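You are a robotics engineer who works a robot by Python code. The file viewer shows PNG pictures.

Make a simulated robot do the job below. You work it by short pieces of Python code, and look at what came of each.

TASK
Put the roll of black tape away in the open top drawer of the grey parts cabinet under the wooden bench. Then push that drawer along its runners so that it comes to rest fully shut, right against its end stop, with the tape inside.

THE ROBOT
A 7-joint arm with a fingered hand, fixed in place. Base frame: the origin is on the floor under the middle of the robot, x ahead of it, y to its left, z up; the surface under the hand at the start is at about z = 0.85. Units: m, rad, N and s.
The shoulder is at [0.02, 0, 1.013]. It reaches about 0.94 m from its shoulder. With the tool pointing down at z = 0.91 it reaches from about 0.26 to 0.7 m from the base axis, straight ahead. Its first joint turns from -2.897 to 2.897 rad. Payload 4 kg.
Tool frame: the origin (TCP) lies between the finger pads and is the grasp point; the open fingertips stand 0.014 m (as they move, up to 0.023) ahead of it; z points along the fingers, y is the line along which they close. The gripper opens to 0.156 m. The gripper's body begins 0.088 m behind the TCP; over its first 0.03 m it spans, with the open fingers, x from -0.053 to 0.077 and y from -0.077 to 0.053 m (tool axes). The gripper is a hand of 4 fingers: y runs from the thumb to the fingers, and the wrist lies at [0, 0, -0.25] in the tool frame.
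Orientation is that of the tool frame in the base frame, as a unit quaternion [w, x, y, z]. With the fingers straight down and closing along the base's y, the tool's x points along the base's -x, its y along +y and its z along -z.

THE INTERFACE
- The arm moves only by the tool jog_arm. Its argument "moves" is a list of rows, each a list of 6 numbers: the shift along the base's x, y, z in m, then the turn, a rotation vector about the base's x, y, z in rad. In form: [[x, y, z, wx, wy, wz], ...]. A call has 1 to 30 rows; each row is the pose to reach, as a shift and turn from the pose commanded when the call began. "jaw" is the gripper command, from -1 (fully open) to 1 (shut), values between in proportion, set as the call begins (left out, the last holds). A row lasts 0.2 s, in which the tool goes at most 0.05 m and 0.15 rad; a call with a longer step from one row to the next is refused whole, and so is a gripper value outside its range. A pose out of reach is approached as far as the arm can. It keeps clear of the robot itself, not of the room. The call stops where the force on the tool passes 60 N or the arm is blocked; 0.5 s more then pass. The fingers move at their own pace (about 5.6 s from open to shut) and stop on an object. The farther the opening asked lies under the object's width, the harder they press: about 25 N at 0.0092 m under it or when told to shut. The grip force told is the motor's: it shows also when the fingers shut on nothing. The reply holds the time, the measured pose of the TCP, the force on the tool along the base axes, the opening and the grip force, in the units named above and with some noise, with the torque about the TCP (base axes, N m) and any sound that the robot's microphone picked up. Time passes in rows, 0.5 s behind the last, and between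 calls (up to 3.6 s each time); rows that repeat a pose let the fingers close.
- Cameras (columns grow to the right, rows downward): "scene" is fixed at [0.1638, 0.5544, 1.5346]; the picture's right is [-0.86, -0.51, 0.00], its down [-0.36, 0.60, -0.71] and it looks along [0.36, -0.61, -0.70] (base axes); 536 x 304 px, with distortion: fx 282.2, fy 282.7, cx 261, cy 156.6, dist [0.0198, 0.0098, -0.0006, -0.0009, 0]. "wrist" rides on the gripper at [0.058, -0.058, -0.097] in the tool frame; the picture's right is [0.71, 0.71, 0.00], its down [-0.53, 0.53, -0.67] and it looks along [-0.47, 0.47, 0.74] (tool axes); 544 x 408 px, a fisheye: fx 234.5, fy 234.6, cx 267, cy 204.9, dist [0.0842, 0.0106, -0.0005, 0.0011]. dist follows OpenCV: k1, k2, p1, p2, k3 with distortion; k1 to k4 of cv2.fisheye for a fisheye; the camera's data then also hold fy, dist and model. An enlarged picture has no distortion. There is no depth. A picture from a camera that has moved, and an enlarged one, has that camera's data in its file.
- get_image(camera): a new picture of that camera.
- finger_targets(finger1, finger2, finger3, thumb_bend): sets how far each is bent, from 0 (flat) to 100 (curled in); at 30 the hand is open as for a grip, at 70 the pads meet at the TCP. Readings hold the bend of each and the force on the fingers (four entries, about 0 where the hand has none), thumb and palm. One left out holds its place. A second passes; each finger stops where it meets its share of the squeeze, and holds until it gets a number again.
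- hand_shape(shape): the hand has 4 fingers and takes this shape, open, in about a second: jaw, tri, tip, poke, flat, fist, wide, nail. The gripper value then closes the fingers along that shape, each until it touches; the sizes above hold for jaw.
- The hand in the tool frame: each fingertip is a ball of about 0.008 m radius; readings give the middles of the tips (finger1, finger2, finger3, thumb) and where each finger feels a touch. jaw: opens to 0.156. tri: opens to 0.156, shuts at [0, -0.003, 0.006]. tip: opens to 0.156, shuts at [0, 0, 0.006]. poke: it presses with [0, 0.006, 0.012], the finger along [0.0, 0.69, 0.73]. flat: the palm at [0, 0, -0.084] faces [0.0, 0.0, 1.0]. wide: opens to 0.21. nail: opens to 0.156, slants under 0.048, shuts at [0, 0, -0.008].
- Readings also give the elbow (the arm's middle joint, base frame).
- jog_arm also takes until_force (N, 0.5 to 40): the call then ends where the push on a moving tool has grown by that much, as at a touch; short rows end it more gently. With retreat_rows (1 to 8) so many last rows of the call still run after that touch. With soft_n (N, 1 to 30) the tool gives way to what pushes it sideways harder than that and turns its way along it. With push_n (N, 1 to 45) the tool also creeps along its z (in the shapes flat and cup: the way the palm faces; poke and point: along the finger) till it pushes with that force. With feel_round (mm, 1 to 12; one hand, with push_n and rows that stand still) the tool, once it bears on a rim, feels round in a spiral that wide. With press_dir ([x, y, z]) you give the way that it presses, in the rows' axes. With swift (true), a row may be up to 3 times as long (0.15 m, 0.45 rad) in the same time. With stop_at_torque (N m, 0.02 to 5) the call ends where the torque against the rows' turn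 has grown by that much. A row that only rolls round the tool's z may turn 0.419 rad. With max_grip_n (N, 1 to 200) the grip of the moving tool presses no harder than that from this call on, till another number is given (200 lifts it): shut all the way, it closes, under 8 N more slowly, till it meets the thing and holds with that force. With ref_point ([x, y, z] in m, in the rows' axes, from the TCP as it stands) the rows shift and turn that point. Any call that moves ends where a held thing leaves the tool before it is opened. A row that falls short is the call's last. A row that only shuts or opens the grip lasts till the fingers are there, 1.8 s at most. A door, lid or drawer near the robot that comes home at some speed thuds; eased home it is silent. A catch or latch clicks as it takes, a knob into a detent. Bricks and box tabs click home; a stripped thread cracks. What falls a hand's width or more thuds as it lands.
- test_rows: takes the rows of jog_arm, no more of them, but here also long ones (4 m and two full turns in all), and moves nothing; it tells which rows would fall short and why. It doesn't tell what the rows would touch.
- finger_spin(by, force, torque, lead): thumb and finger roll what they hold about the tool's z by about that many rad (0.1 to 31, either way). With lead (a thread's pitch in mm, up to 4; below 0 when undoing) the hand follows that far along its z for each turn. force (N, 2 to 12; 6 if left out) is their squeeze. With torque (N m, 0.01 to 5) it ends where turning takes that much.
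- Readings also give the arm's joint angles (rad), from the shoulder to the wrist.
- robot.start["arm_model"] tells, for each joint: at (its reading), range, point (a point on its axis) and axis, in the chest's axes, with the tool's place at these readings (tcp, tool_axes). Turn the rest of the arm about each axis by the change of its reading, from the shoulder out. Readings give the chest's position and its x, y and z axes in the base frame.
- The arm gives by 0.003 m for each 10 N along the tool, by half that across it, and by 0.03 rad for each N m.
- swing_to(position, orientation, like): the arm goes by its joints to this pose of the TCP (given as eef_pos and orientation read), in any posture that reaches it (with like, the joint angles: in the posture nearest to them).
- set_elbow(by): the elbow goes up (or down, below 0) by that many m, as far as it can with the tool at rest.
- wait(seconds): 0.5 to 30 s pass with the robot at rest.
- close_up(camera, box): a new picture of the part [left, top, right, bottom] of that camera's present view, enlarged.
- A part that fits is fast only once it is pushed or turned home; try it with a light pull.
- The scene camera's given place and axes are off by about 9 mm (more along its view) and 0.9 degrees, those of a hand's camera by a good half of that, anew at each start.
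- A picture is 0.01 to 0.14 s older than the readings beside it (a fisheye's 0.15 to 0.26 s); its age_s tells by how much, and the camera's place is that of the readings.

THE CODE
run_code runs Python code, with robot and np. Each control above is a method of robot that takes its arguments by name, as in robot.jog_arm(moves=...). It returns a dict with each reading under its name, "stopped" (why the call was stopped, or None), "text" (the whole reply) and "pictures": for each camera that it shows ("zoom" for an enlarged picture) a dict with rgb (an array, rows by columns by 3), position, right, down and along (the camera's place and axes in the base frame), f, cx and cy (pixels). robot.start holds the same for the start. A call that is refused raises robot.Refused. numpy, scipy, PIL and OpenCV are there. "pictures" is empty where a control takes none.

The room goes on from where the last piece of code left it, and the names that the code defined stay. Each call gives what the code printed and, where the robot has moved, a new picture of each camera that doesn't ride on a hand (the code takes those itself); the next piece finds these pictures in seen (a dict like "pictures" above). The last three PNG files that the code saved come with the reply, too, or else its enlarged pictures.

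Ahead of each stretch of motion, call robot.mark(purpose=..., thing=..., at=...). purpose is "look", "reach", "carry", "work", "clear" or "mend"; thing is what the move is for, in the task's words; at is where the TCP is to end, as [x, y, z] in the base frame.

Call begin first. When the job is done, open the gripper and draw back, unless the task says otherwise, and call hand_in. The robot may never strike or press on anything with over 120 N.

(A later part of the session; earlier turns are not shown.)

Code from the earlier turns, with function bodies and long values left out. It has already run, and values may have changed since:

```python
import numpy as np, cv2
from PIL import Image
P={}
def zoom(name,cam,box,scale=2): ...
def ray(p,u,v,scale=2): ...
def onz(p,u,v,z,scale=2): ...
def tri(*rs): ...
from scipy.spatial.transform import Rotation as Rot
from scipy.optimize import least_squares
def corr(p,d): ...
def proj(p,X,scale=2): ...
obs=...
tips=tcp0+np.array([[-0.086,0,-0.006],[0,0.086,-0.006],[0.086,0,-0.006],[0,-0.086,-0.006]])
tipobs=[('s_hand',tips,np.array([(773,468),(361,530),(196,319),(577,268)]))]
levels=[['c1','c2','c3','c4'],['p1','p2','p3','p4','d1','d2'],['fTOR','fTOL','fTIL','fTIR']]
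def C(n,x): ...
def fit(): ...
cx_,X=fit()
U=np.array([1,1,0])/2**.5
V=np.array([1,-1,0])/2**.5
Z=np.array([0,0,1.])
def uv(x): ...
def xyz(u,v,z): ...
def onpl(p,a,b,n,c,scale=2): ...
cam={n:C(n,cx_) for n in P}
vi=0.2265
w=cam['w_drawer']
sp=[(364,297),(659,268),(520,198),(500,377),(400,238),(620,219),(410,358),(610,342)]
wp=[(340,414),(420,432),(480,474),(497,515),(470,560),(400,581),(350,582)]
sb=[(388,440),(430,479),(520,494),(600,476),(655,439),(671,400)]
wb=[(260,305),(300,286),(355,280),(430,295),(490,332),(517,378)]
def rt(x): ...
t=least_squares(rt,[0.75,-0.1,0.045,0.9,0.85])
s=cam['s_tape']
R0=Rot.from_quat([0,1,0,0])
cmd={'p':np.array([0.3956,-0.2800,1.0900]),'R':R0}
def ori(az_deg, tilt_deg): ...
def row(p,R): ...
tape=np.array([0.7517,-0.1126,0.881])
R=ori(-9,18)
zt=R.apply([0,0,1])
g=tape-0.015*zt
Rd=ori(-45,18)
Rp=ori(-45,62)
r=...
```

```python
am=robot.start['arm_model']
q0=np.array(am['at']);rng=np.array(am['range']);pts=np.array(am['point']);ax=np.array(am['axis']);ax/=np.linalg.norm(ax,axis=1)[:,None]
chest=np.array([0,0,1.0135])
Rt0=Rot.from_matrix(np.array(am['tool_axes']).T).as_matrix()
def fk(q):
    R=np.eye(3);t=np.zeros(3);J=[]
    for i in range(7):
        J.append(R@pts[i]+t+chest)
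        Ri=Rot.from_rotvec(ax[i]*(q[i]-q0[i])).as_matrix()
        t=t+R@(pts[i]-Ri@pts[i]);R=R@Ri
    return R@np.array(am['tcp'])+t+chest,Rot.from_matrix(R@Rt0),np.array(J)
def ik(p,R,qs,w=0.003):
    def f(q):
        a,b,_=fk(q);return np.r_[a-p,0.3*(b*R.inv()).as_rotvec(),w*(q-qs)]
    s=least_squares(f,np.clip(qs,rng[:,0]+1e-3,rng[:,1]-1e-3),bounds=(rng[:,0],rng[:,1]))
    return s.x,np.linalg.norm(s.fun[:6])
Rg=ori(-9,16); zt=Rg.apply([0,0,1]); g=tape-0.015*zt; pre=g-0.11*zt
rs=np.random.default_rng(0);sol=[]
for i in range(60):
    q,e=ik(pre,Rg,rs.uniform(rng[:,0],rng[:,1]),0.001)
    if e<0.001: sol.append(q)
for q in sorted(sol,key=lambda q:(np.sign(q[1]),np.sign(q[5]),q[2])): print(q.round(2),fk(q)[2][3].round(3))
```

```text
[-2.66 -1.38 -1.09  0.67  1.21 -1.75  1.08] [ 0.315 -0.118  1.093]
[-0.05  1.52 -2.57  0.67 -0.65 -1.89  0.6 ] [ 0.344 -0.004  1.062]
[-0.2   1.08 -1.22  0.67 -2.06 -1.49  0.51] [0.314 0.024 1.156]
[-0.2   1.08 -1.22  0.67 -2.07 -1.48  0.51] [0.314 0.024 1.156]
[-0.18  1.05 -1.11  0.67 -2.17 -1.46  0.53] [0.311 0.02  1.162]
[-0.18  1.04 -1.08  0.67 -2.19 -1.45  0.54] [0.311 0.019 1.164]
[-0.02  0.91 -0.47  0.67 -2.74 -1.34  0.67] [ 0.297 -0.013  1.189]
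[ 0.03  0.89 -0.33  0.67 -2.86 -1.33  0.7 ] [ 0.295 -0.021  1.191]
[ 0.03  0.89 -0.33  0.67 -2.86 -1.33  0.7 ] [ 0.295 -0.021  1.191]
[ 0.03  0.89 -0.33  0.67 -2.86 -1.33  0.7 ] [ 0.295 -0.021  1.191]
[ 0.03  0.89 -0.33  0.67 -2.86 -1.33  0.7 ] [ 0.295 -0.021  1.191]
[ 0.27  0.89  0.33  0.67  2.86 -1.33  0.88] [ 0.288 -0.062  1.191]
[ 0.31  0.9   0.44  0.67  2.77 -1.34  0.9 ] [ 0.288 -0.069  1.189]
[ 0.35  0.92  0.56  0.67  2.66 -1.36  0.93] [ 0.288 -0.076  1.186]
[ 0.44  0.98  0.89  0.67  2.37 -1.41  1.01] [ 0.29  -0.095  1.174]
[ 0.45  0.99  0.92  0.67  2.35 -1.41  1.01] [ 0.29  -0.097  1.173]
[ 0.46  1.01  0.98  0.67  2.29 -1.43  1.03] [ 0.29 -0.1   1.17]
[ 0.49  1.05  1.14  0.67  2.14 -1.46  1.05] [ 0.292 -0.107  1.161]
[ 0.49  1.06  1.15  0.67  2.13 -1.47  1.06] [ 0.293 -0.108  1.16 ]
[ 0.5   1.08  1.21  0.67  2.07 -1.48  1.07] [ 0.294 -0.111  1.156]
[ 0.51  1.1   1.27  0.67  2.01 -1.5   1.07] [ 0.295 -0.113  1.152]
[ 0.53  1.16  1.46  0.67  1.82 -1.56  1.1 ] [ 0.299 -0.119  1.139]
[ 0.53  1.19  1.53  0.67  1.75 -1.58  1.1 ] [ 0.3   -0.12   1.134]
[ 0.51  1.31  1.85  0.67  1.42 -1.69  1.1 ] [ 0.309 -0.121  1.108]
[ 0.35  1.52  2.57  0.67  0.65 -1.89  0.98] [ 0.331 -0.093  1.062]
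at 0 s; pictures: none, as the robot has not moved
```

```python
Rd=ori(-45,16)
for seed in ([0.35,0.92,0.56,0.67,2.66,-1.36,0.93],[0.46,1.01,0.98,0.67,2.29,-1.43,1.03],[-0.1,0.97,-0.8,0.67,-2.45,-1.4,0.6]):
    qa,e=ik(pre,Rg,np.array(seed),0.001)
    print('goal',qa.round(2))
    for s_ in np.linspace(0,1,9):
        p,R,J=fk(q0+(qa-q0)*s_)
        d=pre-cmd['p'];t_=np.clip((p-cmd['p'])@d/(d@d),0,1)
        print('  ',p.round(3),R.apply([0,0,1]).round(2),round(np.linalg.norm(p-cmd['p']-t_*d),3))
    q=qa
    for p,R in [(g,Rg),(xyz(.515,.31,.95),Rd),(xyz(.515,.335,.57),Rd),(xyz(.515,.29,.70),Rd),(xyz(.515,.12,.66),Rp),(xyz(.515,.15,.56),Rp),(xyz(.515,.47,.56),Rp)]:
        q,e=ik(p,R,q);J=fk(q)[2];print('   next',q.round(2),round(e,4),'elbow',uv(J[3]).round(2),'wrist',uv(J[5]).round(2))
```

```text
goal [ 0.35  0.92  0.56  0.67  2.66 -1.36  0.93]
   [ 0.395 -0.28   1.09 ] [ 0. -0. -1.] 0.0
   [ 0.392 -0.268  1.223] [ 0.23 -0.2  -0.95] 0.134
   [ 0.402 -0.213  1.319] [ 0.36 -0.39 -0.85] 0.239
   [ 0.442 -0.14   1.36 ] [ 0.42 -0.51 -0.75] 0.305
   [ 0.508 -0.076  1.343] [ 0.44 -0.56 -0.71] 0.319
   [ 0.583 -0.04   1.278] [ 0.42 -0.53 -0.73] 0.277
   [ 0.648 -0.037  1.184] [ 0.37 -0.44 -0.82] 0.196
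   [ 0.693 -0.061  1.086] [ 0.3  -0.28 -0.91] 0.098
   [ 0.718 -0.107  1.001] [ 0.27 -0.04 -0.96] 0.0
   next [ 0.32  1.09  0.53  0.64  2.63 -1.21  0.94] 0.0 elbow [0.17 0.28 1.14] wrist [0.41 0.55 1.14]
   next [-0.05  0.56  0.45  1.39  2.61 -1.19  2.19] 0.0001 elbow [0.17 0.14 1.27] wrist [0.52 0.24 1.19]
   next [-0.2   1.24  0.18  1.29  2.37 -0.6   2.46] 0.0 elbow [0.28 0.19 1.08] wrist [0.52 0.27 0.81]
   next [-0.21  0.9   0.25  1.55  2.43 -0.72  2.47] 0.0 elbow [0.25 0.16 1.19] wrist [0.52 0.22 0.94]
   next [-1.55  1.43 -0.73  1.45  2.86 -0.89  3.  ] 0.0028 elbow [ 0.27 -0.19  1.03] wrist [ 0.52 -0.1   0.78]
   next [-1.38  1.66 -0.67  1.18  2.86 -0.91  3.  ] 0.0229 elbow [ 0.29 -0.15  0.95] wrist [ 0.53 -0.07  0.69]
   next [-0.8   1.83 -0.89  0.96  2.75 -0.54  2.92] 0.0 elbow [0.32 0.04 0.91] wrist [0.51 0.25 0.68]
goal [ 0.46  1.01  0.98  0.67  2.29 -1.43  1.03]
   [ 0.395 -0.28   1.09 ] [ 0. -0. -1.] 0.0
   [ 0.391 -0.263  1.238] [ 0.24 -0.26 -0.94] 0.149
   [ 0.403 -0.196  1.339] [ 0.37 -0.47 -0.8 ] 0.263
   [ 0.448 -0.11   1.374] [ 0.42 -0.6  -0.68] 0.33
   [ 0.52  -0.039  1.343] [ 0.44 -0.64 -0.63] 0.336
   [ 0.597 -0.005  1.264] [ 0.42 -0.61 -0.67] 0.284
   [ 0.658 -0.008  1.165] [ 0.37 -0.5  -0.79] 0.196
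   [ 0.698 -0.043  1.072] [ 0.3  -0.31 -0.9 ] 0.097
   [ 0.718 -0.107  1.001] [ 0.27 -0.04 -0.96] 0.0
   next [ 0.43  1.17  0.93  0.64  2.24 -1.28  1.03] 0.0 elbow [0.15 0.29 1.12] wrist [0.41 0.55 1.14]
   next [ 0.21  0.67  0.87  1.39  2.34 -1.29  2.33] 0.0001 elbow [0.16 0.18 1.25] wrist [0.52 0.24 1.19]
   next [ 0.02  1.32  0.52  1.29  1.94 -0.77  2.64] 0.0001 elbow [0.25 0.23 1.06] wrist [0.52 0.27 0.81]
   next [ 0.06  1.01  0.64  1.55  2.04 -0.9   2.66] 0.0 elbow [0.22 0.22 1.16] wrist [0.52 0.22 0.94]
   next [-1.55  1.43 -0.73  1.45  2.86 -0.89  3.  ] 0.0028 elbow [ 0.27 -0.19  1.03] wrist [ 0.52 -0.1   0.78]
   next [-1.38  1.66 -0.67  1.18  2.86 -0.91  3.  ] 0.0229 elbow [ 0.29 -0.15  0.95] wrist [ 0.53 -0.07  0.69]
   next [-0.8   1.83 -0.89  0.96  2.75 -0.54  2.92] 0.0 elbow [0.32 0.04 0.91] wrist [0.51 0.25 0.68]
goal [-0.11  0.96 -0.8   0.67 -2.45 -1.39  0.59]
   [ 0.395 -0.28   1.09 ] [ 0. -0. -1.] 0.0
   [ 0.329 -0.434  1.26 ] [-0.08 -0.72 -0.69] 0.239
   [ 0.236 -0.43   1.506] [-0.36 -0.93  0.03] 0.47
   [ 0.204 -0.252  1.705] [-0.53 -0.49  0.69] 0.644
   [ 0.287 -0.001  1.756] [-0.37  0.26  0.89] 0.73
   [0.456 0.183 1.638] [0.03 0.83 0.55] 0.708
   [0.624 0.212 1.412] [ 0.4   0.91 -0.1 ] 0.528
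   [0.718 0.092 1.175] [ 0.48  0.53 -0.69] 0.265
   [ 0.718 -0.107  1.001] [ 0.27 -0.04 -0.96] 0.0
   next [-0.08  1.13 -0.76  0.64 -2.41 -1.24  0.59] 0.0 elbow [0.23 0.23 1.13] wrist [0.41 0.55 1.14]
   next [-1.09  0.87 -1.24  1.39 -2.51 -1.22  1.49] 0.0001 elbow [ 0.27 -0.03  1.21] wrist [0.52 0.24 1.19]
   next [-0.84  1.46 -0.83  1.29 -2.17 -0.67  1.45] 0.0 elbow [0.34 0.02 1.02] wrist [0.51 0.27 0.81]
   next [-1.04  1.18 -0.96  1.55 -2.25 -0.79  1.46] 0.0 elbow [ 0.32 -0.04  1.12] wrist [0.51 0.22 0.94]
   next [-1.83  1.86 -1.25  1.45 -2.5  -0.98  2.45] 0.0001 elbow [ 0.2  -0.23  0.91] wrist [ 0.51 -0.1   0.78]
   next [-1.7   2.05 -1.22  1.22 -2.48 -0.96  2.6 ] 0.0 elbow [ 0.22 -0.19  0.85] wrist [ 0.51 -0.07  0.68]
   next [-0.93  2.06 -1.31  0.96 -2.67 -0.55  2.47] 0.0001 elbow [0.3  0.01 0.85] wrist [0.51 0.25 0.68]
at 0 s; pictures: none, as the robot has not moved
```

```python
zoom('s_lamp','scene',[270,0,410,80])
zoom('w_lamp','wrist',[0,20,140,200],1)
print('lamp base',uv(onz(cam['s_hand'],290,300,0.87)))
def ori(az_deg,tilt_deg,roll_deg=90):
    a=np.radians(az_deg); d=np.array([np.cos(a),np.sin(a),0])
    return Rot.from_rotvec(np.cross(-Z,d)*np.radians(tilt_deg))*Rot.from_rotvec(Z*(a+np.pi/4+np.radians(roll_deg)))*R0
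for roll in (0,90):
  Rg=ori(-9,16,roll);Rd=ori(-45,16,roll);Rp=ori(-45,58,roll)
  for dz in (0,0.05,0.1):
    pp=pre+dz*np.array([-0.5,0.08,1])
    qa,e=ik(pp,Rg,np.array([0.35,0.92,0.56,0.67,2.66,-1.36,0.93-np.radians(roll)]),0.001)
    dev=[]
    for s_ in np.linspace(0,1,21):
        p,R,J=fk(q0+(qa-q0)*s_);d=pp-cmd['p'];t_=np.clip((p-cmd['p'])@d/(d@d),0,1);dev.append(np.linalg.norm(p-cmd['p']-t_*d))
    print(roll,dz,qa.round(2),round(e,4),max(dev))
  q=qa
  for p,R in [(g,Rg),(xyz(.515,.31,.95),Rd),(xyz(.515,.335,.57),Rd),(xyz(.515,.29,.70),Rd),(xyz(.515,.12,.66),Rp),(xyz(.515,.15,.56),Rp),(xyz(.515,.47,.56),Rp)]:
        q,e=ik(p,R,q);J=fk(q)[2];print('   next',q.round(2),round(e,4),'elbow',uv(J[3]).round(2),'wrist',uv(J[5]).round(2))
```

```text
s_lamp (306, 536, 3) {'position': array([0.1638, 0.5544, 1.5346]), 'right': array([-0.8608, -0.5089,  0.    ]), 'down': array([-0.3573,  0.6045, -0.712 ]), 'along': array([ 0.3623, -0.6129, -0.7022]), 'f': 1088.8, 'cx': -35.0, 'cy': 597.6, 'age_s': 0.064}
w_lamp (544, 544, 3) {'position': array([ 0.3376, -0.3385,  1.1849]), 'right': array([-0.7073,  0.7069, -0.0014]), 'down': array([0.5249, 0.5265, 0.6688]), 'along': array([ 0.4735,  0.4723, -0.7434]), 'f': 256.4, 'cx': 549.6, 'cy': 549.6, 'age_s': 0.244}
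lamp base [-0.0762  0.9284  0.87  ]
0 0 [ 0.35  0.92  0.56  0.67  2.66 -1.36  0.93] 0.0 0.32022834948545936
0 0.05 [ 0.38  0.81  0.58  0.72  2.69 -1.41  0.94] 0.0 0.30268972683783973
0 0.1 [ 0.39  0.73  0.6   0.72  2.71 -1.49  0.94] 0.0 0.2888996243014484
   next [ 0.32  1.09  0.53  0.64  2.63 -1.2   0.94] 0.0 elbow [0.17 0.28 1.14] wrist [0.41 0.55 1.14]
   next [-0.05  0.56  0.45  1.39  2.61 -1.19  2.19] 0.0001 elbow [0.17 0.14 1.27] wrist [0.52 0.24 1.19]
   next [-0.2   1.24  0.17  1.29  2.38 -0.6   2.46] 0.0 elbow [0.28 0.18 1.08] wrist [0.52 0.27 0.81]
   next [-0.22  0.9   0.24  1.55  2.43 -0.72  2.47] 0.0 elbow [0.25 0.16 1.19] wrist [0.52 0.22 0.94]
   next [-1.52  1.37 -0.7   1.49  2.84 -0.85  3.  ] 0.0001 elbow [ 0.27 -0.18  1.05] wrist [ 0.52 -0.09  0.79]
   next [-1.38  1.61 -0.65  1.25  2.86 -0.83  3.  ] 0.0163 elbow [ 0.3  -0.15  0.97] wrist [ 0.53 -0.06  0.7 ]
   next [-0.78  1.77 -0.84  0.99  2.75 -0.5   2.85] 0.0 elbow [0.33 0.04 0.92] wrist [0.51 0.26 0.69]
90 0 [ 0.35  0.92  0.56  0.67  2.66 -1.36 -0.64] 0.0 0.32026894530018446
90 0.05 [ 0.38  0.81  0.58  0.72  2.69 -1.41 -0.63] 0.0 0.30272204065486796
90 0.1 [ 0.39  0.73  0.6   0.72  2.71 -1.49 -0.64] 0.0 0.28892727673401597
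   next [ 0.32  1.09  0.53  0.64  2.63 -1.2  -0.63] 0.0 elbow [0.17 0.28 1.14] wrist [0.41 0.55 1.14]
   next [-0.05  0.56  0.45  1.39  2.61 -1.19  0.62] 0.0001 elbow [0.17 0.14 1.27] wrist [0.51 0.24 1.19]
   next [-0.2   1.24  0.17  1.29  2.38 -0.6   0.89] 0.0 elbow [0.28 0.18 1.08] wrist [0.51 0.27 0.81]
   next [-0.22  0.9   0.24  1.55  2.43 -0.72  0.9 ] 0.0 elbow [0.25 0.16 1.19] wrist [0.51 0.22 0.94]
   next [-1.02  1.18 -0.03  1.49  2.05 -1.15  1.85] 0.0001 elbow [ 0.32 -0.06  1.1 ] wrist [ 0.52 -0.09  0.79]
   next [-0.98  1.46 -0.06  1.27  2.01 -1.08  1.89] 0.0 elbow [ 0.34 -0.05  1.01] wrist [ 0.51 -0.06  0.69]
   next [-0.49  1.59 -0.28  0.99  1.85 -0.73  1.63] 0.0 elbow [0.32 0.12 0.97] wrist [0.51 0.26 0.69]
at 0 s; pictures: s_lamp.png, w_lamp.png
```

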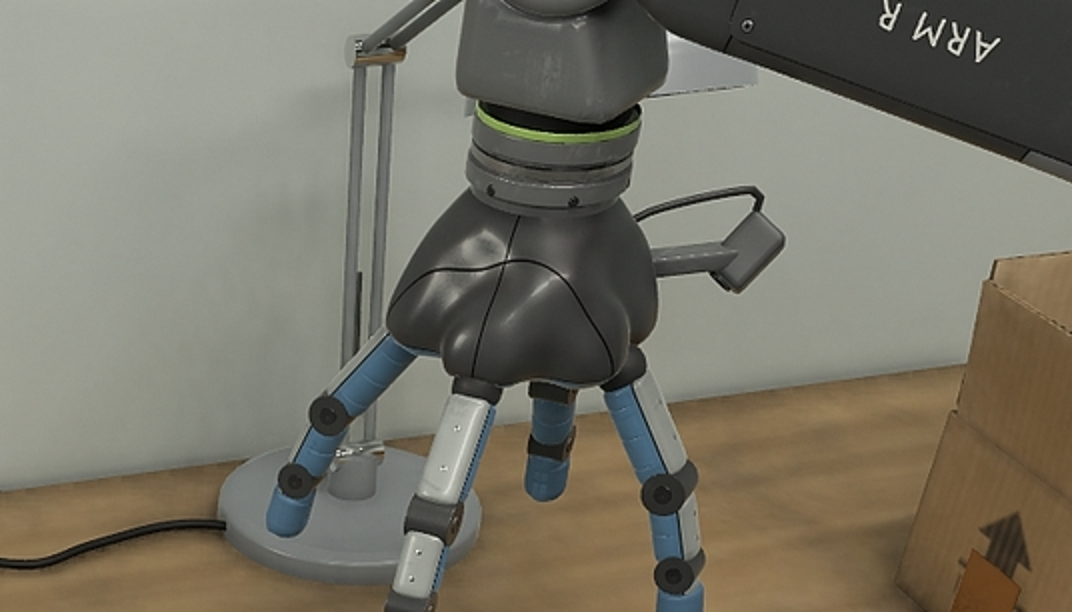

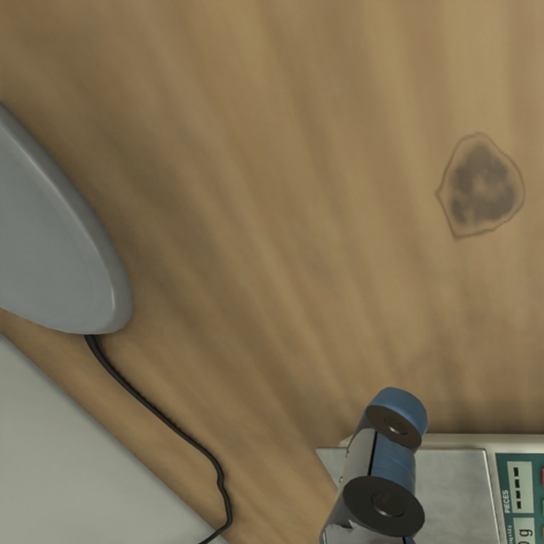

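```python
Rg=ori(-9,16,90); zt=Rg.apply([0,0,1]); g=tape-0.015*zt
pre=g-0.125*zt+np.array([-0.012,0.002,0])
qa,e=ik(pre,Rg,np.array([0.44,0.95,0.85,0.7,2.4,-1.41,-0.57]),0.001); print(pre,qa,e)
def wq(R): x=R.as_quat(); return [x[3],x[0],x[1],x[2]]
def Rof(r): o=r['orientation']; return Rot.from_quat([o[1],o[2],o[3],o[0]])
robot.mark(purpose='reach',thing='roll of black tape',at=[float(a) for a in g])
try:
    r=robot.swing_to(position=[float(a) for a in pre],orientation=[float(a) for a in wq(Rg)],like=[float(a) for a in qa])
    print(r['text']); cmd={'p':pre.copy(),'R':Rg}
    w=robot.get_image(camera='wrist')['pictures']['wrist']; Image.fromarray(w['rgb']).resize((1088,816),Image.BICUBIC).save('w.png')
except robot.Refused as ex: print('refused',ex)
```

```text
[ 0.7016 -0.1046  1.0156] [ 0.4886  0.9023  0.8716  0.7836  2.4276 -1.3822 -0.5405] 2.062945468214586e-06
clock: 6.3
eef_pos: [0.701, -0.1049, 1.0148]
orientation: [-0.042, 0.883, -0.449, 0.131]
ft_force: [-0.2, -1.0, 0.6]
torque: [0.0, 0.04, 0.01]
gripper_width: 0.1559
grasp_force: 0.1
shape: jaw
bend: [30.0, 30.0, 30.0, 30.0]
finger forces: [0.1, 0.0, 0.0, 0.1, 0.0, 0.0]
fingertips: [[0.086, 0.0001, 0.0064], [0.0003, 0.0869, 0.0064], [-0.0858, -0.0003, 0.0056], [-0.0008, -0.0857, 0.0054]]
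joint angles: [0.485, 0.906, 0.873, 0.775, 2.426, -1.388, -0.546]
elbow: [0.2731, -0.0983, 1.1928]
chest position: [-0.0006, -0.0003, 1.014]
chest axes: [[1.0, 0.0, 0.0], [0.0, 1.0, 0.0], [0.0, 0.0, 1.0]]
at 6 s; pictures: scene, w.png
```

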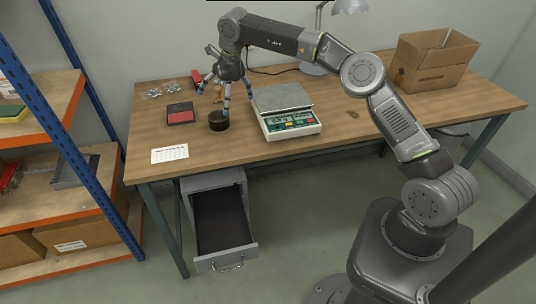

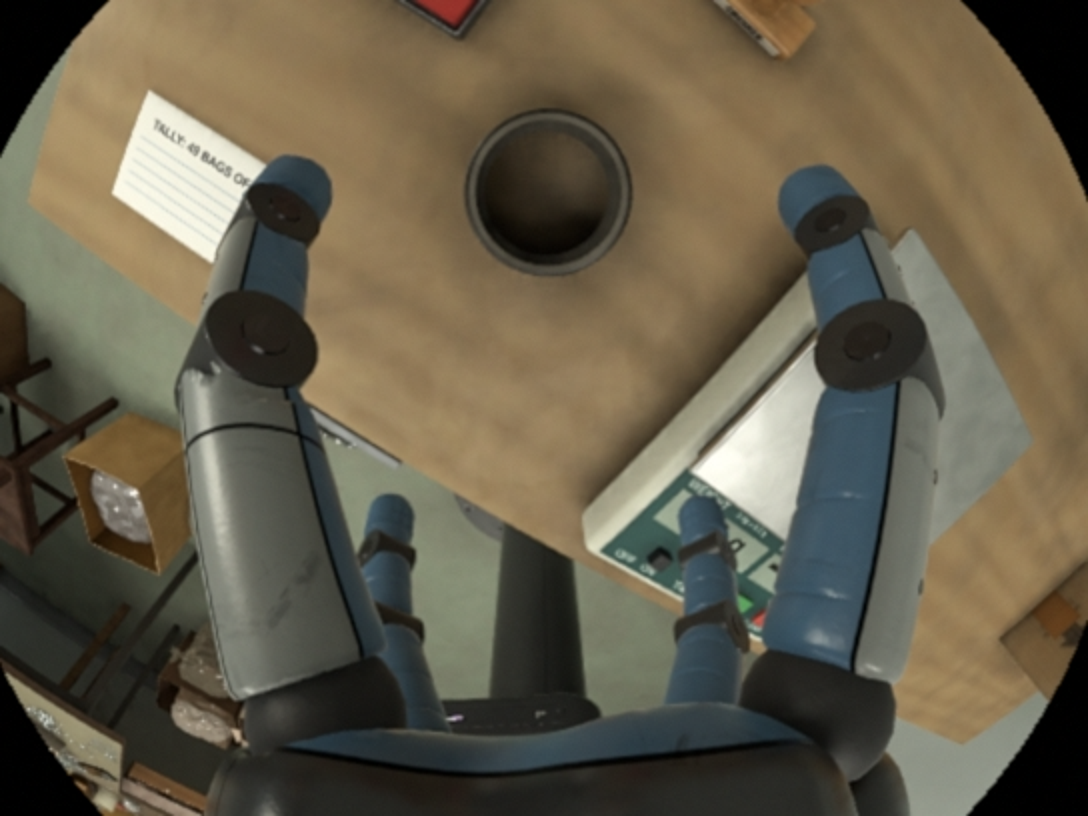

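```python
zoom('w2_tape','wrist',[220,42,330,150])
zoom('w2_card','wrist',[45,35,135,135])
zoom('w2_scale','wrist',[280,210,380,310])
```

```text
w2_tape (544, 544, 3) {'position': array([ 0.7541, -0.1129,  1.1298]), 'right': array([-0.1519, -0.9884,  0.0001]), 'down': array([-0.8882,  0.1365,  0.4388]), 'along': array([-0.4337,  0.0666, -0.8986]), 'f': 958.3, 'cx': 232.9, 'cy': 771.4, 'age_s': 0.241}
w2_card (544, 544, 3) {'position': array([ 0.7541, -0.1129,  1.1298]), 'right': array([-0.1519, -0.9884,  0.0001]), 'down': array([-0.8882,  0.1365,  0.4388]), 'along': array([-0.4337,  0.0666, -0.8986]), 'f': 653.6, 'cx': 952.9, 'cy': 744.6, 'age_s': 0.241}
w2_scale (544, 544, 3) {'position': array([ 0.7541, -0.1129,  1.1298]), 'right': array([-0.1519, -0.9884,  0.0001]), 'down': array([-0.8882,  0.1365,  0.4388]), 'along': array([-0.4337,  0.0666, -0.8986]), 'f': 1122.8, 'cx': -62.7, 'cy': -22.1, 'age_s': 0.241}
at 6 s; pictures: w2_tape.png, w2_card.png, w2_scale.png
```

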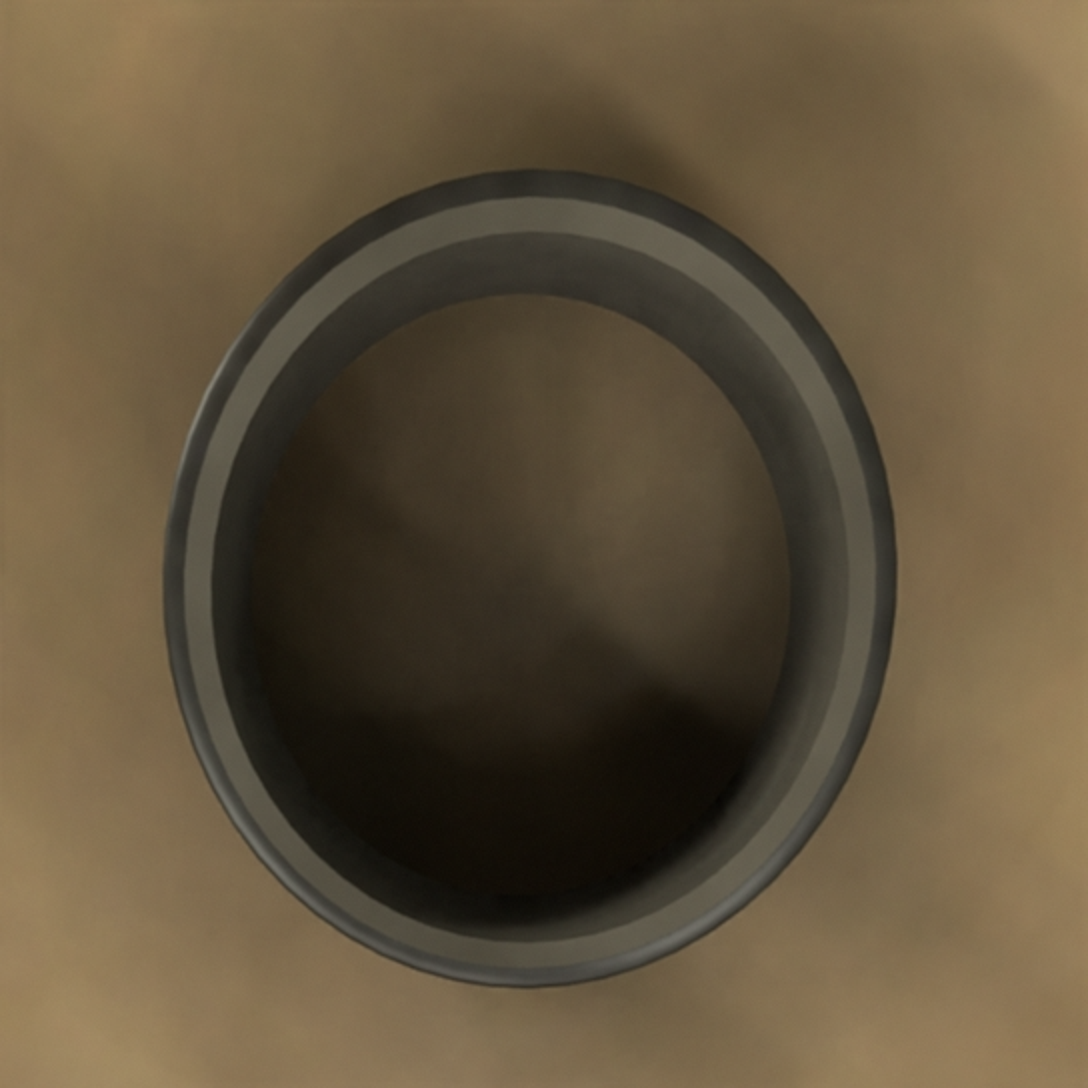

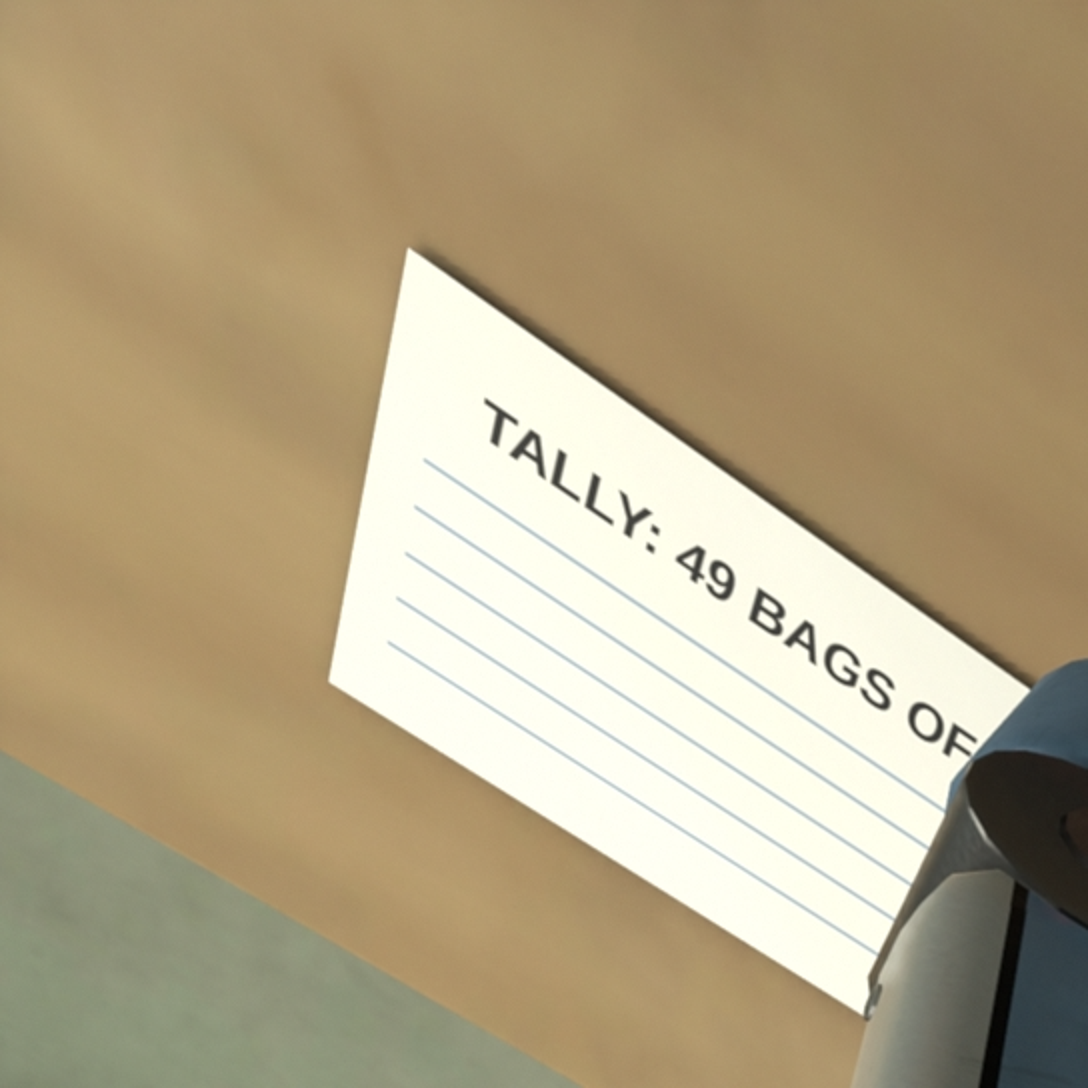

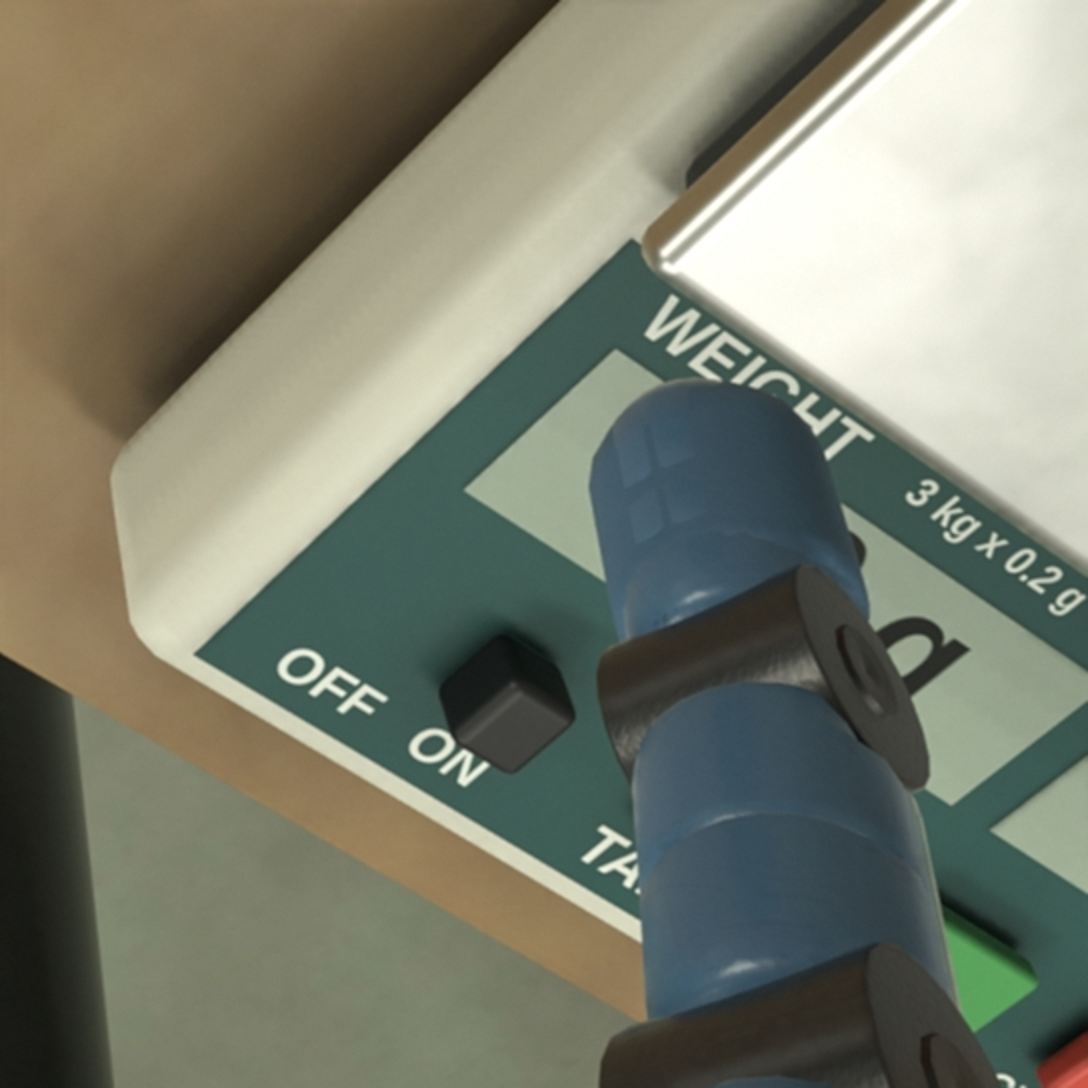

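```python
zoom('s_hand2','scene',[178,78,273,132])
tips2=np.array(r['eef_pos'])+Rof(r).apply(np.array([[0.086,0,0.006],[0,0.086,0.006],[-0.086,0,0.006],[0,-0.086,0.006]]))
print(proj(C('s_hand2',cx_),tips2))
```

```text
s_hand2 (306, 536, 3) {'position': array([0.1638, 0.5544, 1.5346]), 'right': array([-0.8608, -0.5089,  0.    ]), 'down': array([-0.3573,  0.6045, -0.712 ]), 'along': array([ 0.3623, -0.6129, -0.7022]), 'f': 1595.6, 'cx': 467.9, 'cy': 443.6, 'age_s': 0.094}
[[524.6196   5.5731]
 [805.8951 220.7878]
 [528.841  403.5561]
 [236.7751 167.4434]]
at 6 s; pictures: s_hand2.png
```

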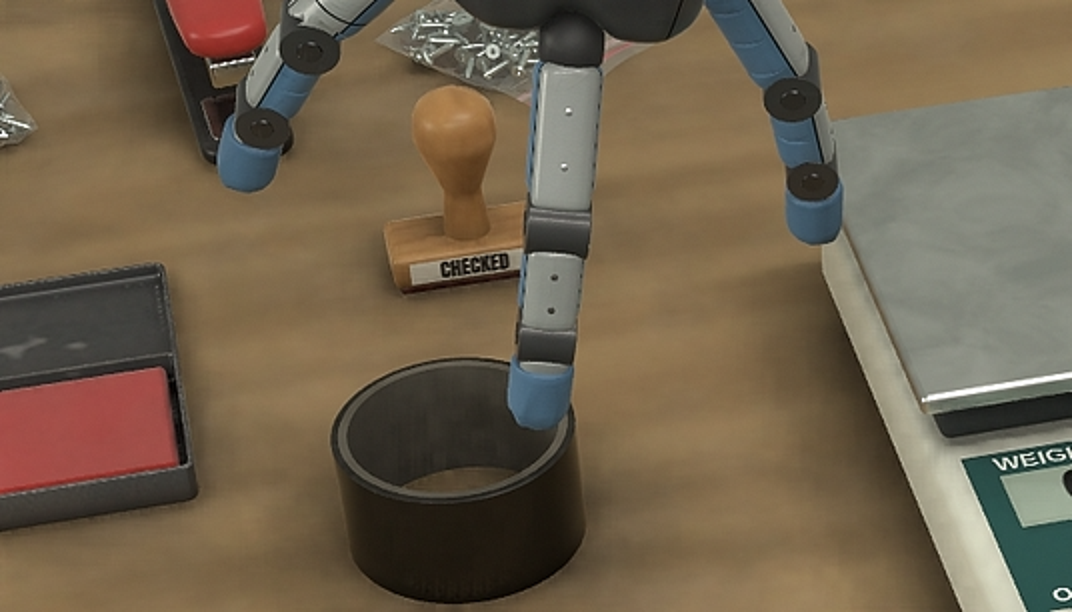

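```python
obs['c1'].append(('w2_card',408,247));obs['c4'].append(('w2_card',329,682))
obs['p1'].append(('w2_scale',634,238));obs['p4'].append(('w2_scale',194,655));obs['d1'].append(('w2_scale',616,349))
tipobs.append(('s_hand2',tips2[1:],np.array([(814,216),(540,398),(248,163)])))
cx_,X=fit()
cam={n:C(n,cx_) for n in P}
for k in X: print(k,uv(X[k]))
w2o=[(535,168),(897,575),(530,988),(163,575),(275,293),(790,294),(260,866),(790,868)]
w2it=[(535,232),(849,580),(530,942),(211,580)]
w2ib=[(525,294),(790,590),(252,590),(350,367),(700,367)]
def rt2(x):
    c=x[:2]
    d=lambda L,z,r:[2*(np.linalg.norm(onz(cam['w2_tape'],a,b,z)[:2]-c)-r) for a,b in L]
    return rt(x)+d(w2o,x[3],x[2])+d(w2it,x[3],x[5])+d(w2ib,x[4],x[5])
t=least_squares(rt2,[0.75,-0.11,0.041,0.9,0.855,0.035]);print(t.x,np.abs(t.fun).max())
```

```text
cost 8.422032221154984 [-0.0021 -0.0028 -0.0061  0.0004 -0.006   0.0091 -0.0056 -0.0013 -0.0054
  0.0056  0.0009 -0.0015]
fTOR [0.4048 0.2124 0.5978]
fTOL [0.6337 0.2122 0.5978]
fTIL [0.6335 0.2259 0.5979]
fTIR [0.4045 0.2256 0.5979]
fBOR [0.4047 0.2121 0.5095]
c1 [0.712  0.5398 0.852 ]
c2 [0.585  0.5394 0.852 ]
c3 [0.5856 0.4633 0.852 ]
c4 [0.7119 0.464  0.8521]
bench [0.7976 0.4131 0.8494]
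p1 [0.2954 0.5464 0.9006]
p2 [0.1047 0.5456 0.9007]
p3 [0.1052 0.4623 0.9008]
p4 [0.2959 0.4628 0.9005]
d1 [0.2857 0.5333 0.9008]
d2 [0.1149 0.533  0.9008]
bolt [0.104 0.188 0.055]
[ 0.7581 -0.1151  0.0413  0.8935  0.8511  0.0358] 0.0011984203215582093
at 6 s; pictures: none, as the robot has not moved
```

```python
from scipy.spatial.transform import Slerp
from scipy.interpolate import BSpline
def path(ctrl,step=0.04,rstep=0.12,nmin=3,ramp=0.3):
    """smooth B-spline from the commanded pose through control poses; eased speed"""
    C_=np.array([np.zeros(6)]+[row(p,R) for p,R in ctrl]);n=len(C_);k=min(2,n-1)
    kn=np.r_[np.zeros(k),np.linspace(0,1,n-k+1),np.ones(k)]
    S=BSpline(kn,C_,k)(np.linspace(0,1,600));d=np.diff(S,axis=0)
    L=np.r_[0,np.cumsum(np.maximum(np.linalg.norm(d[:,:3],axis=1)/step,np.linalg.norm(d[:,3:],axis=1)/rstep)+1e-9)]
    N=nmin
    while True:
        i=np.arange(N);v=np.minimum(1,np.minimum(i+1,N-i)*ramp)
        if v.sum()>=L[-1]:break
        N+=1
    s=np.cumsum(v)/v.sum()*L[-1]
    return np.array([np.interp(s,L,S[:,j]) for j in range(6)]).T
def go(rows,**kw):
    global cmd
    rows=np.array(rows)
    r=robot.jog_arm(moves=rows.tolist(),**kw)
    if r['stopped'] is None: cmd={'p':cmd['p']+rows[-1,:3],'R':Rot.from_rotvec(rows[-1,3:])*cmd['R']}
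    else: cmd={'p':np.array(r['eef_pos']),'R':Rof(r)}
    print(r['text']);return r
jaw=lambda w:float(1-2*w/0.156)
L=lambda a:[float(x) for x in a]
def wpic(n='w.png'):
    w=robot.get_image(camera='wrist')['pictures']['wrist']; Image.fromarray(w['rgb']).resize((1088,816),Image.BICUBIC).save(n);return w
tape=np.array([0.7578,-0.1151,0.876]); g=tape-0.014*zt
rows=path([(g-0.06*zt,Rg),(g,Rg)],step=0.022)
tr=robot.test_rows(moves=rows.tolist());print(len(rows),g,tr['text'])
if 'every row' in tr['text']:
    robot.mark(purpose='reach',thing='roll of black tape',at=L(g))
    r=go(rows,jaw=jaw(0.112)); wpic(); zoom('s_g','scene',[178,88,273,142])
```

```text
9 [ 0.754  -0.1145  0.8895] every row is in reach
fingertips at the last pose, as now bent (base frame): [[0.804, -0.184, 0.9], [0.688, -0.166, 0.867], [0.707, -0.046, 0.867], [0.823, -0.064, 0.9]]
clock: 8.4
eef_pos: [0.754, -0.1147, 0.8893]
orientation: [-0.042, 0.883, -0.449, 0.131]
ft_force: [-0.3, 0.1, -0.3]
torque: [-0.01, 0.0, -0.04]
gripper_width: 0.1109
grasp_force: 0.0
shape: jaw
bend: [41.0, 41.0, 41.0, 42.0]
finger forces: [0.1, 0.1, 0.1, 0.0, 0.0, 0.1]
fingertips: [[0.0642, 0.0003, 0.0065], [-0.0001, 0.0634, 0.006], [-0.0643, 0.0, 0.0054], [-0.0005, -0.0648, 0.006]]
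joint angles: [0.367, 1.197, 0.82, 0.545, 2.342, -1.281, -0.604]
elbow: [0.3196, -0.0864, 1.1091]
joints allow a turn about the tool's z of: [3.665, -2.443]
chest position: [-0.0006, -0.0003, 1.014]
chest axes: [[1.0, 0.0, 0.0], [0.0, 1.0, 0.0], [0.0, 0.0, 1.0]]
s_g (306, 536, 3) {'position': array([0.1638, 0.5544, 1.5346]), 'right': array([-0.8608, -0.5089,  0.    ]), 'down': array([-0.3573,  0.6045, -0.712 ]), 'along': array([ 0.3623, -0.6129, -0.7022]), 'f': 1595.6, 'cx': 467.9, 'cy': 387.3, 'age_s': 0.097}
at 8 s; pictures: scene, w.png, s_g.png
```

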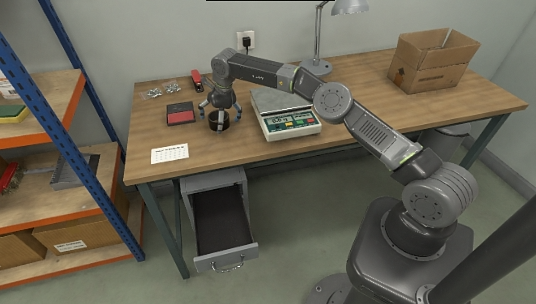

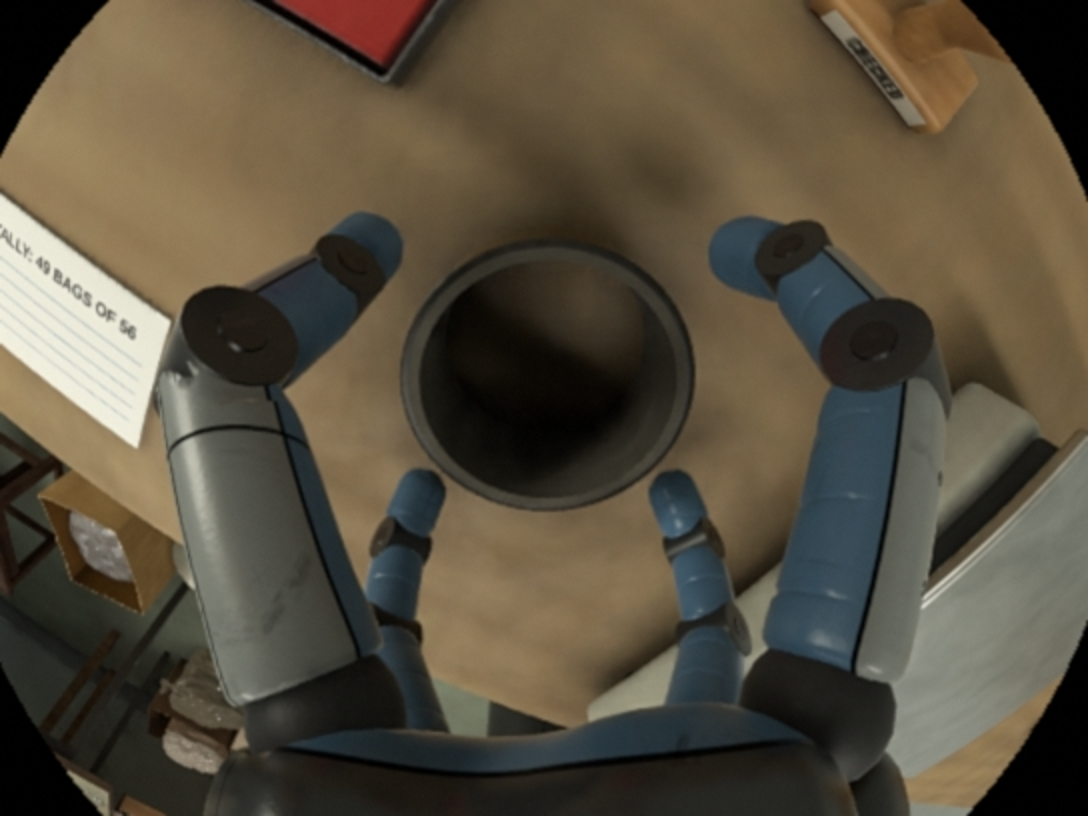

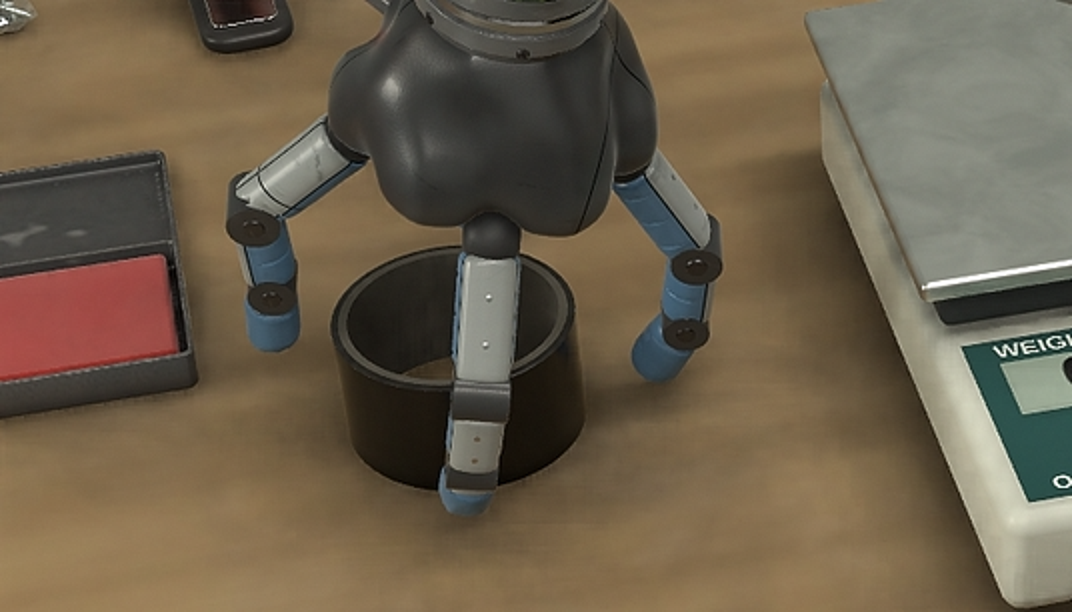

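```python
g=cmd['p']+0.0105*zt
robot.mark(purpose='reach',thing='roll of black tape',at=L(g))
a=np.array(row(g,Rg))
r=go([a*0.6,a,a,a,a,a,a],jaw=1.0,max_grip_n=12); wpic(); zoom('s_g','scene',[178,88,273,142])
```

```text
clock: 10.4
eef_pos: [0.7571, -0.1153, 0.8794]
orientation: [-0.042, 0.883, -0.449, 0.131]
ft_force: [0.1, -0.1, 0.1]
mean force: [0.17, -0.08, -0.13]
torque: [-0.02, -0.01, -0.01]
gripper_width: 0.0809
grasp_force: 12.1
shape: jaw
bend: [50.0, 50.0, 50.0, 49.0]
finger forces: [7.9, 7.5, 7.3, 0.1, 7.0, 0.1]
fingertips: [[0.0467, -0.0004, 0.006], [-0.0007, 0.0472, 0.0062], [-0.0482, 0.0003, 0.0052], [-0.0001, -0.0493, 0.0061]]
touch: [[0.0426, -0.0007, 0.0051], [-0.0001, 0.0405, 0.0068], [-0.0431, 0.0018, 0.0072], [0.0003, -0.0442, 0.0051]]
joint angles: [0.356, 1.222, 0.817, 0.518, 2.337, -1.278, -0.611]
elbow: [0.3216, -0.0818, 1.1022]
joints allow a turn about the tool's z of: [3.665, -2.443]
chest position: [-0.0006, -0.0003, 1.014]
chest axes: [[1.0, 0.0, 0.0], [0.0, 1.0, 0.0], [0.0, 0.0, 1.0]]
s_g (306, 536, 3) {'position': array([0.1638, 0.5544, 1.5346]), 'right': array([-0.8608, -0.5089,  0.    ]), 'down': array([-0.3573,  0.6045, -0.712 ]), 'along': array([ 0.3623, -0.6129, -0.7022]), 'f': 1595.6, 'cx': 467.9, 'cy': 387.3, 'age_s': 0.119}
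at 10 s; pictures: scene, w.png, s_g.png
```

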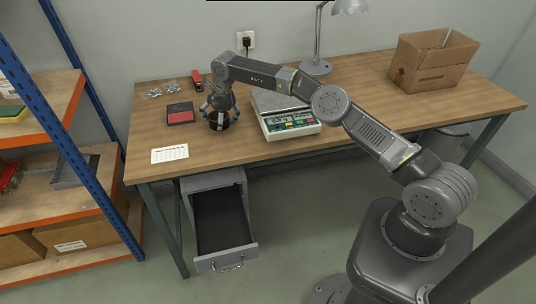

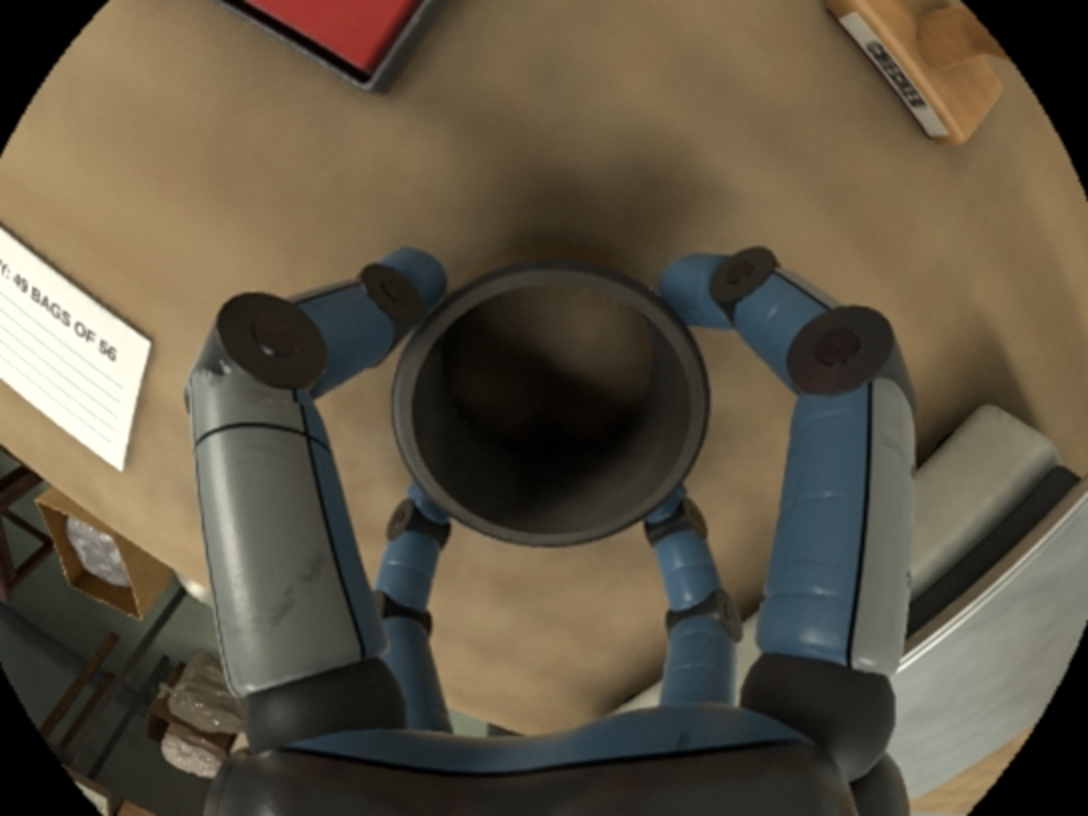

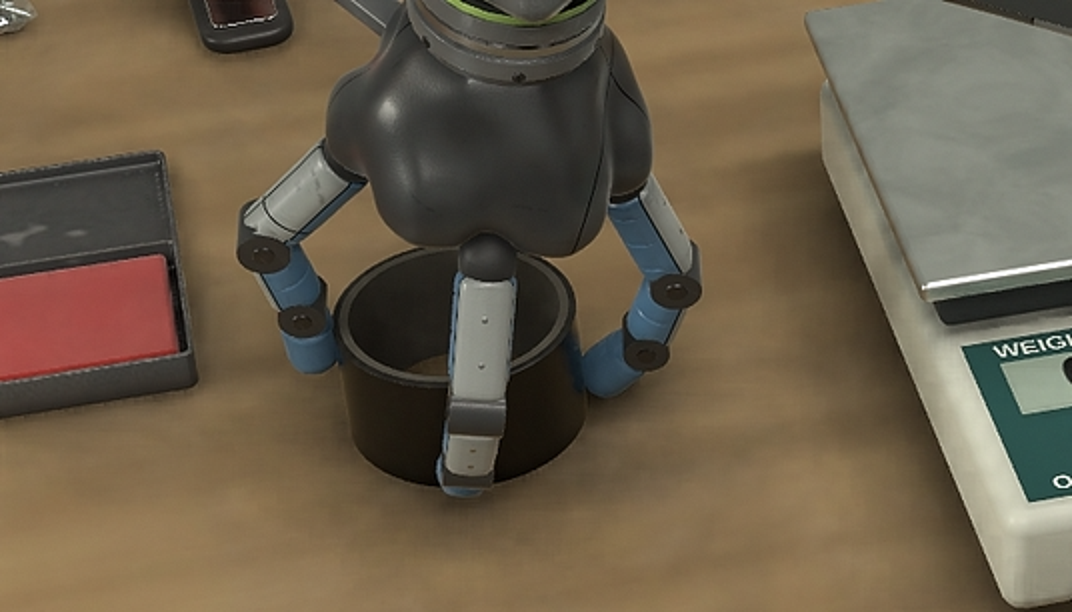

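```python
Rd=ori(-45,16,90)
p0=cmd['p'].copy(); over=xyz(0.519,0.305,0.675)
rows=path([(p0+np.array([-0.015,0.003,0.085]),Rg),(xyz(0.50,0.42,0.975),ori(-30,16,90)),(xyz(0.519,0.285,0.955),Rd),(xyz(0.519,0.295,0.80),Rd),(over,Rd)],step=0.04)
for a in rows: print(uv(p0+a[:3]).round(3))
tr=robot.test_rows(moves=rows.tolist()+[row(xyz(0.519,0.345,0.545),Rd)]);print(len(rows),tr['text'])
ok=all((uv(p0+a[:3])[1]<0.325 or uv(p0+a[:3])[2]>0.915) for a in rows[4:])
if 'every row' in tr['text'] and ok:
    robot.mark(purpose='carry',thing='roll of black tape',at=L(xyz(0.519,0.345,0.55)))
    r=go(rows); wpic(); zoom('s_d','scene',[140,150,320,285])
```

```text
[0.453 0.614 0.891]
[0.452 0.607 0.913]
[0.454 0.587 0.941]
[0.461 0.555 0.961]
[0.471 0.519 0.969]
[0.481 0.482 0.971]
[0.491 0.444 0.972]
[0.5   0.406 0.97 ]
[0.507 0.369 0.967]
[0.513 0.331 0.959]
[0.517 0.302 0.936]
[0.519 0.29  0.899]
[0.519 0.291 0.86 ]
[0.519 0.294 0.822]
[0.519 0.297 0.783]
[0.519 0.3   0.745]
[0.519 0.302 0.71 ]
[0.519 0.304 0.687]
[0.519 0.305 0.675]
19 every row is in reach
fingertips at the last pose, as now bent (base frame): [[0.611, 0.076, 0.548], [0.566, 0.121, 0.53], [0.613, 0.169, 0.53], [0.66, 0.123, 0.549]]
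clock: 14.7
eef_pos: [0.5839, 0.1515, 0.6747]
orientation: [0.0, 0.701, -0.699, 0.14]
ft_force: [0.6, -0.1, -0.9]
torque: [-0.01, 0.02, 0.01]
gripper_width: 0.0802
grasp_force: 11.4
shape: jaw
bend: [50.0, 50.0, 50.0, 49.0]
finger forces: [10.5, 10.1, 10.2, 0.1, 10.2, 0.1]
fingertips: [[0.0467, -0.0004, 0.006], [0.0001, 0.0463, 0.006], [-0.0482, 0.0003, 0.0052], [-0.0001, -0.0493, 0.0061]]
touch: [[0.0419, -0.001, 0.0044], [-0.0003, 0.0415, 0.0066], [-0.043, 0.0017, 0.0074], [0.0003, -0.0445, 0.0045]]
joint angles: [0.01, 1.049, 0.545, 1.482, 2.087, -0.841, 1.047]
elbow: [0.3186, 0.0156, 1.1479]
joints allow a turn about the tool's z of: [2.269, -4.014]
chest position: [-0.0006, -0.0003, 1.014]
chest axes: [[1.0, 0.0, 0.0], [0.0, 1.0, 0.0], [0.0, 0.0, 1.0]]
s_d (306, 536, 3) {'position': array([0.1638, 0.5544, 1.5346]), 'right': array([-0.8608, -0.5089,  0.    ]), 'down': array([-0.3573,  0.6045, -0.712 ]), 'along': array([ 0.3623, -0.6129, -0.7022]), 'f': 643.8, 'cx': 337.9, 'cy': 15.0, 'age_s': 0.081}
at 15 s; pictures: scene, w.png, s_d.png
```

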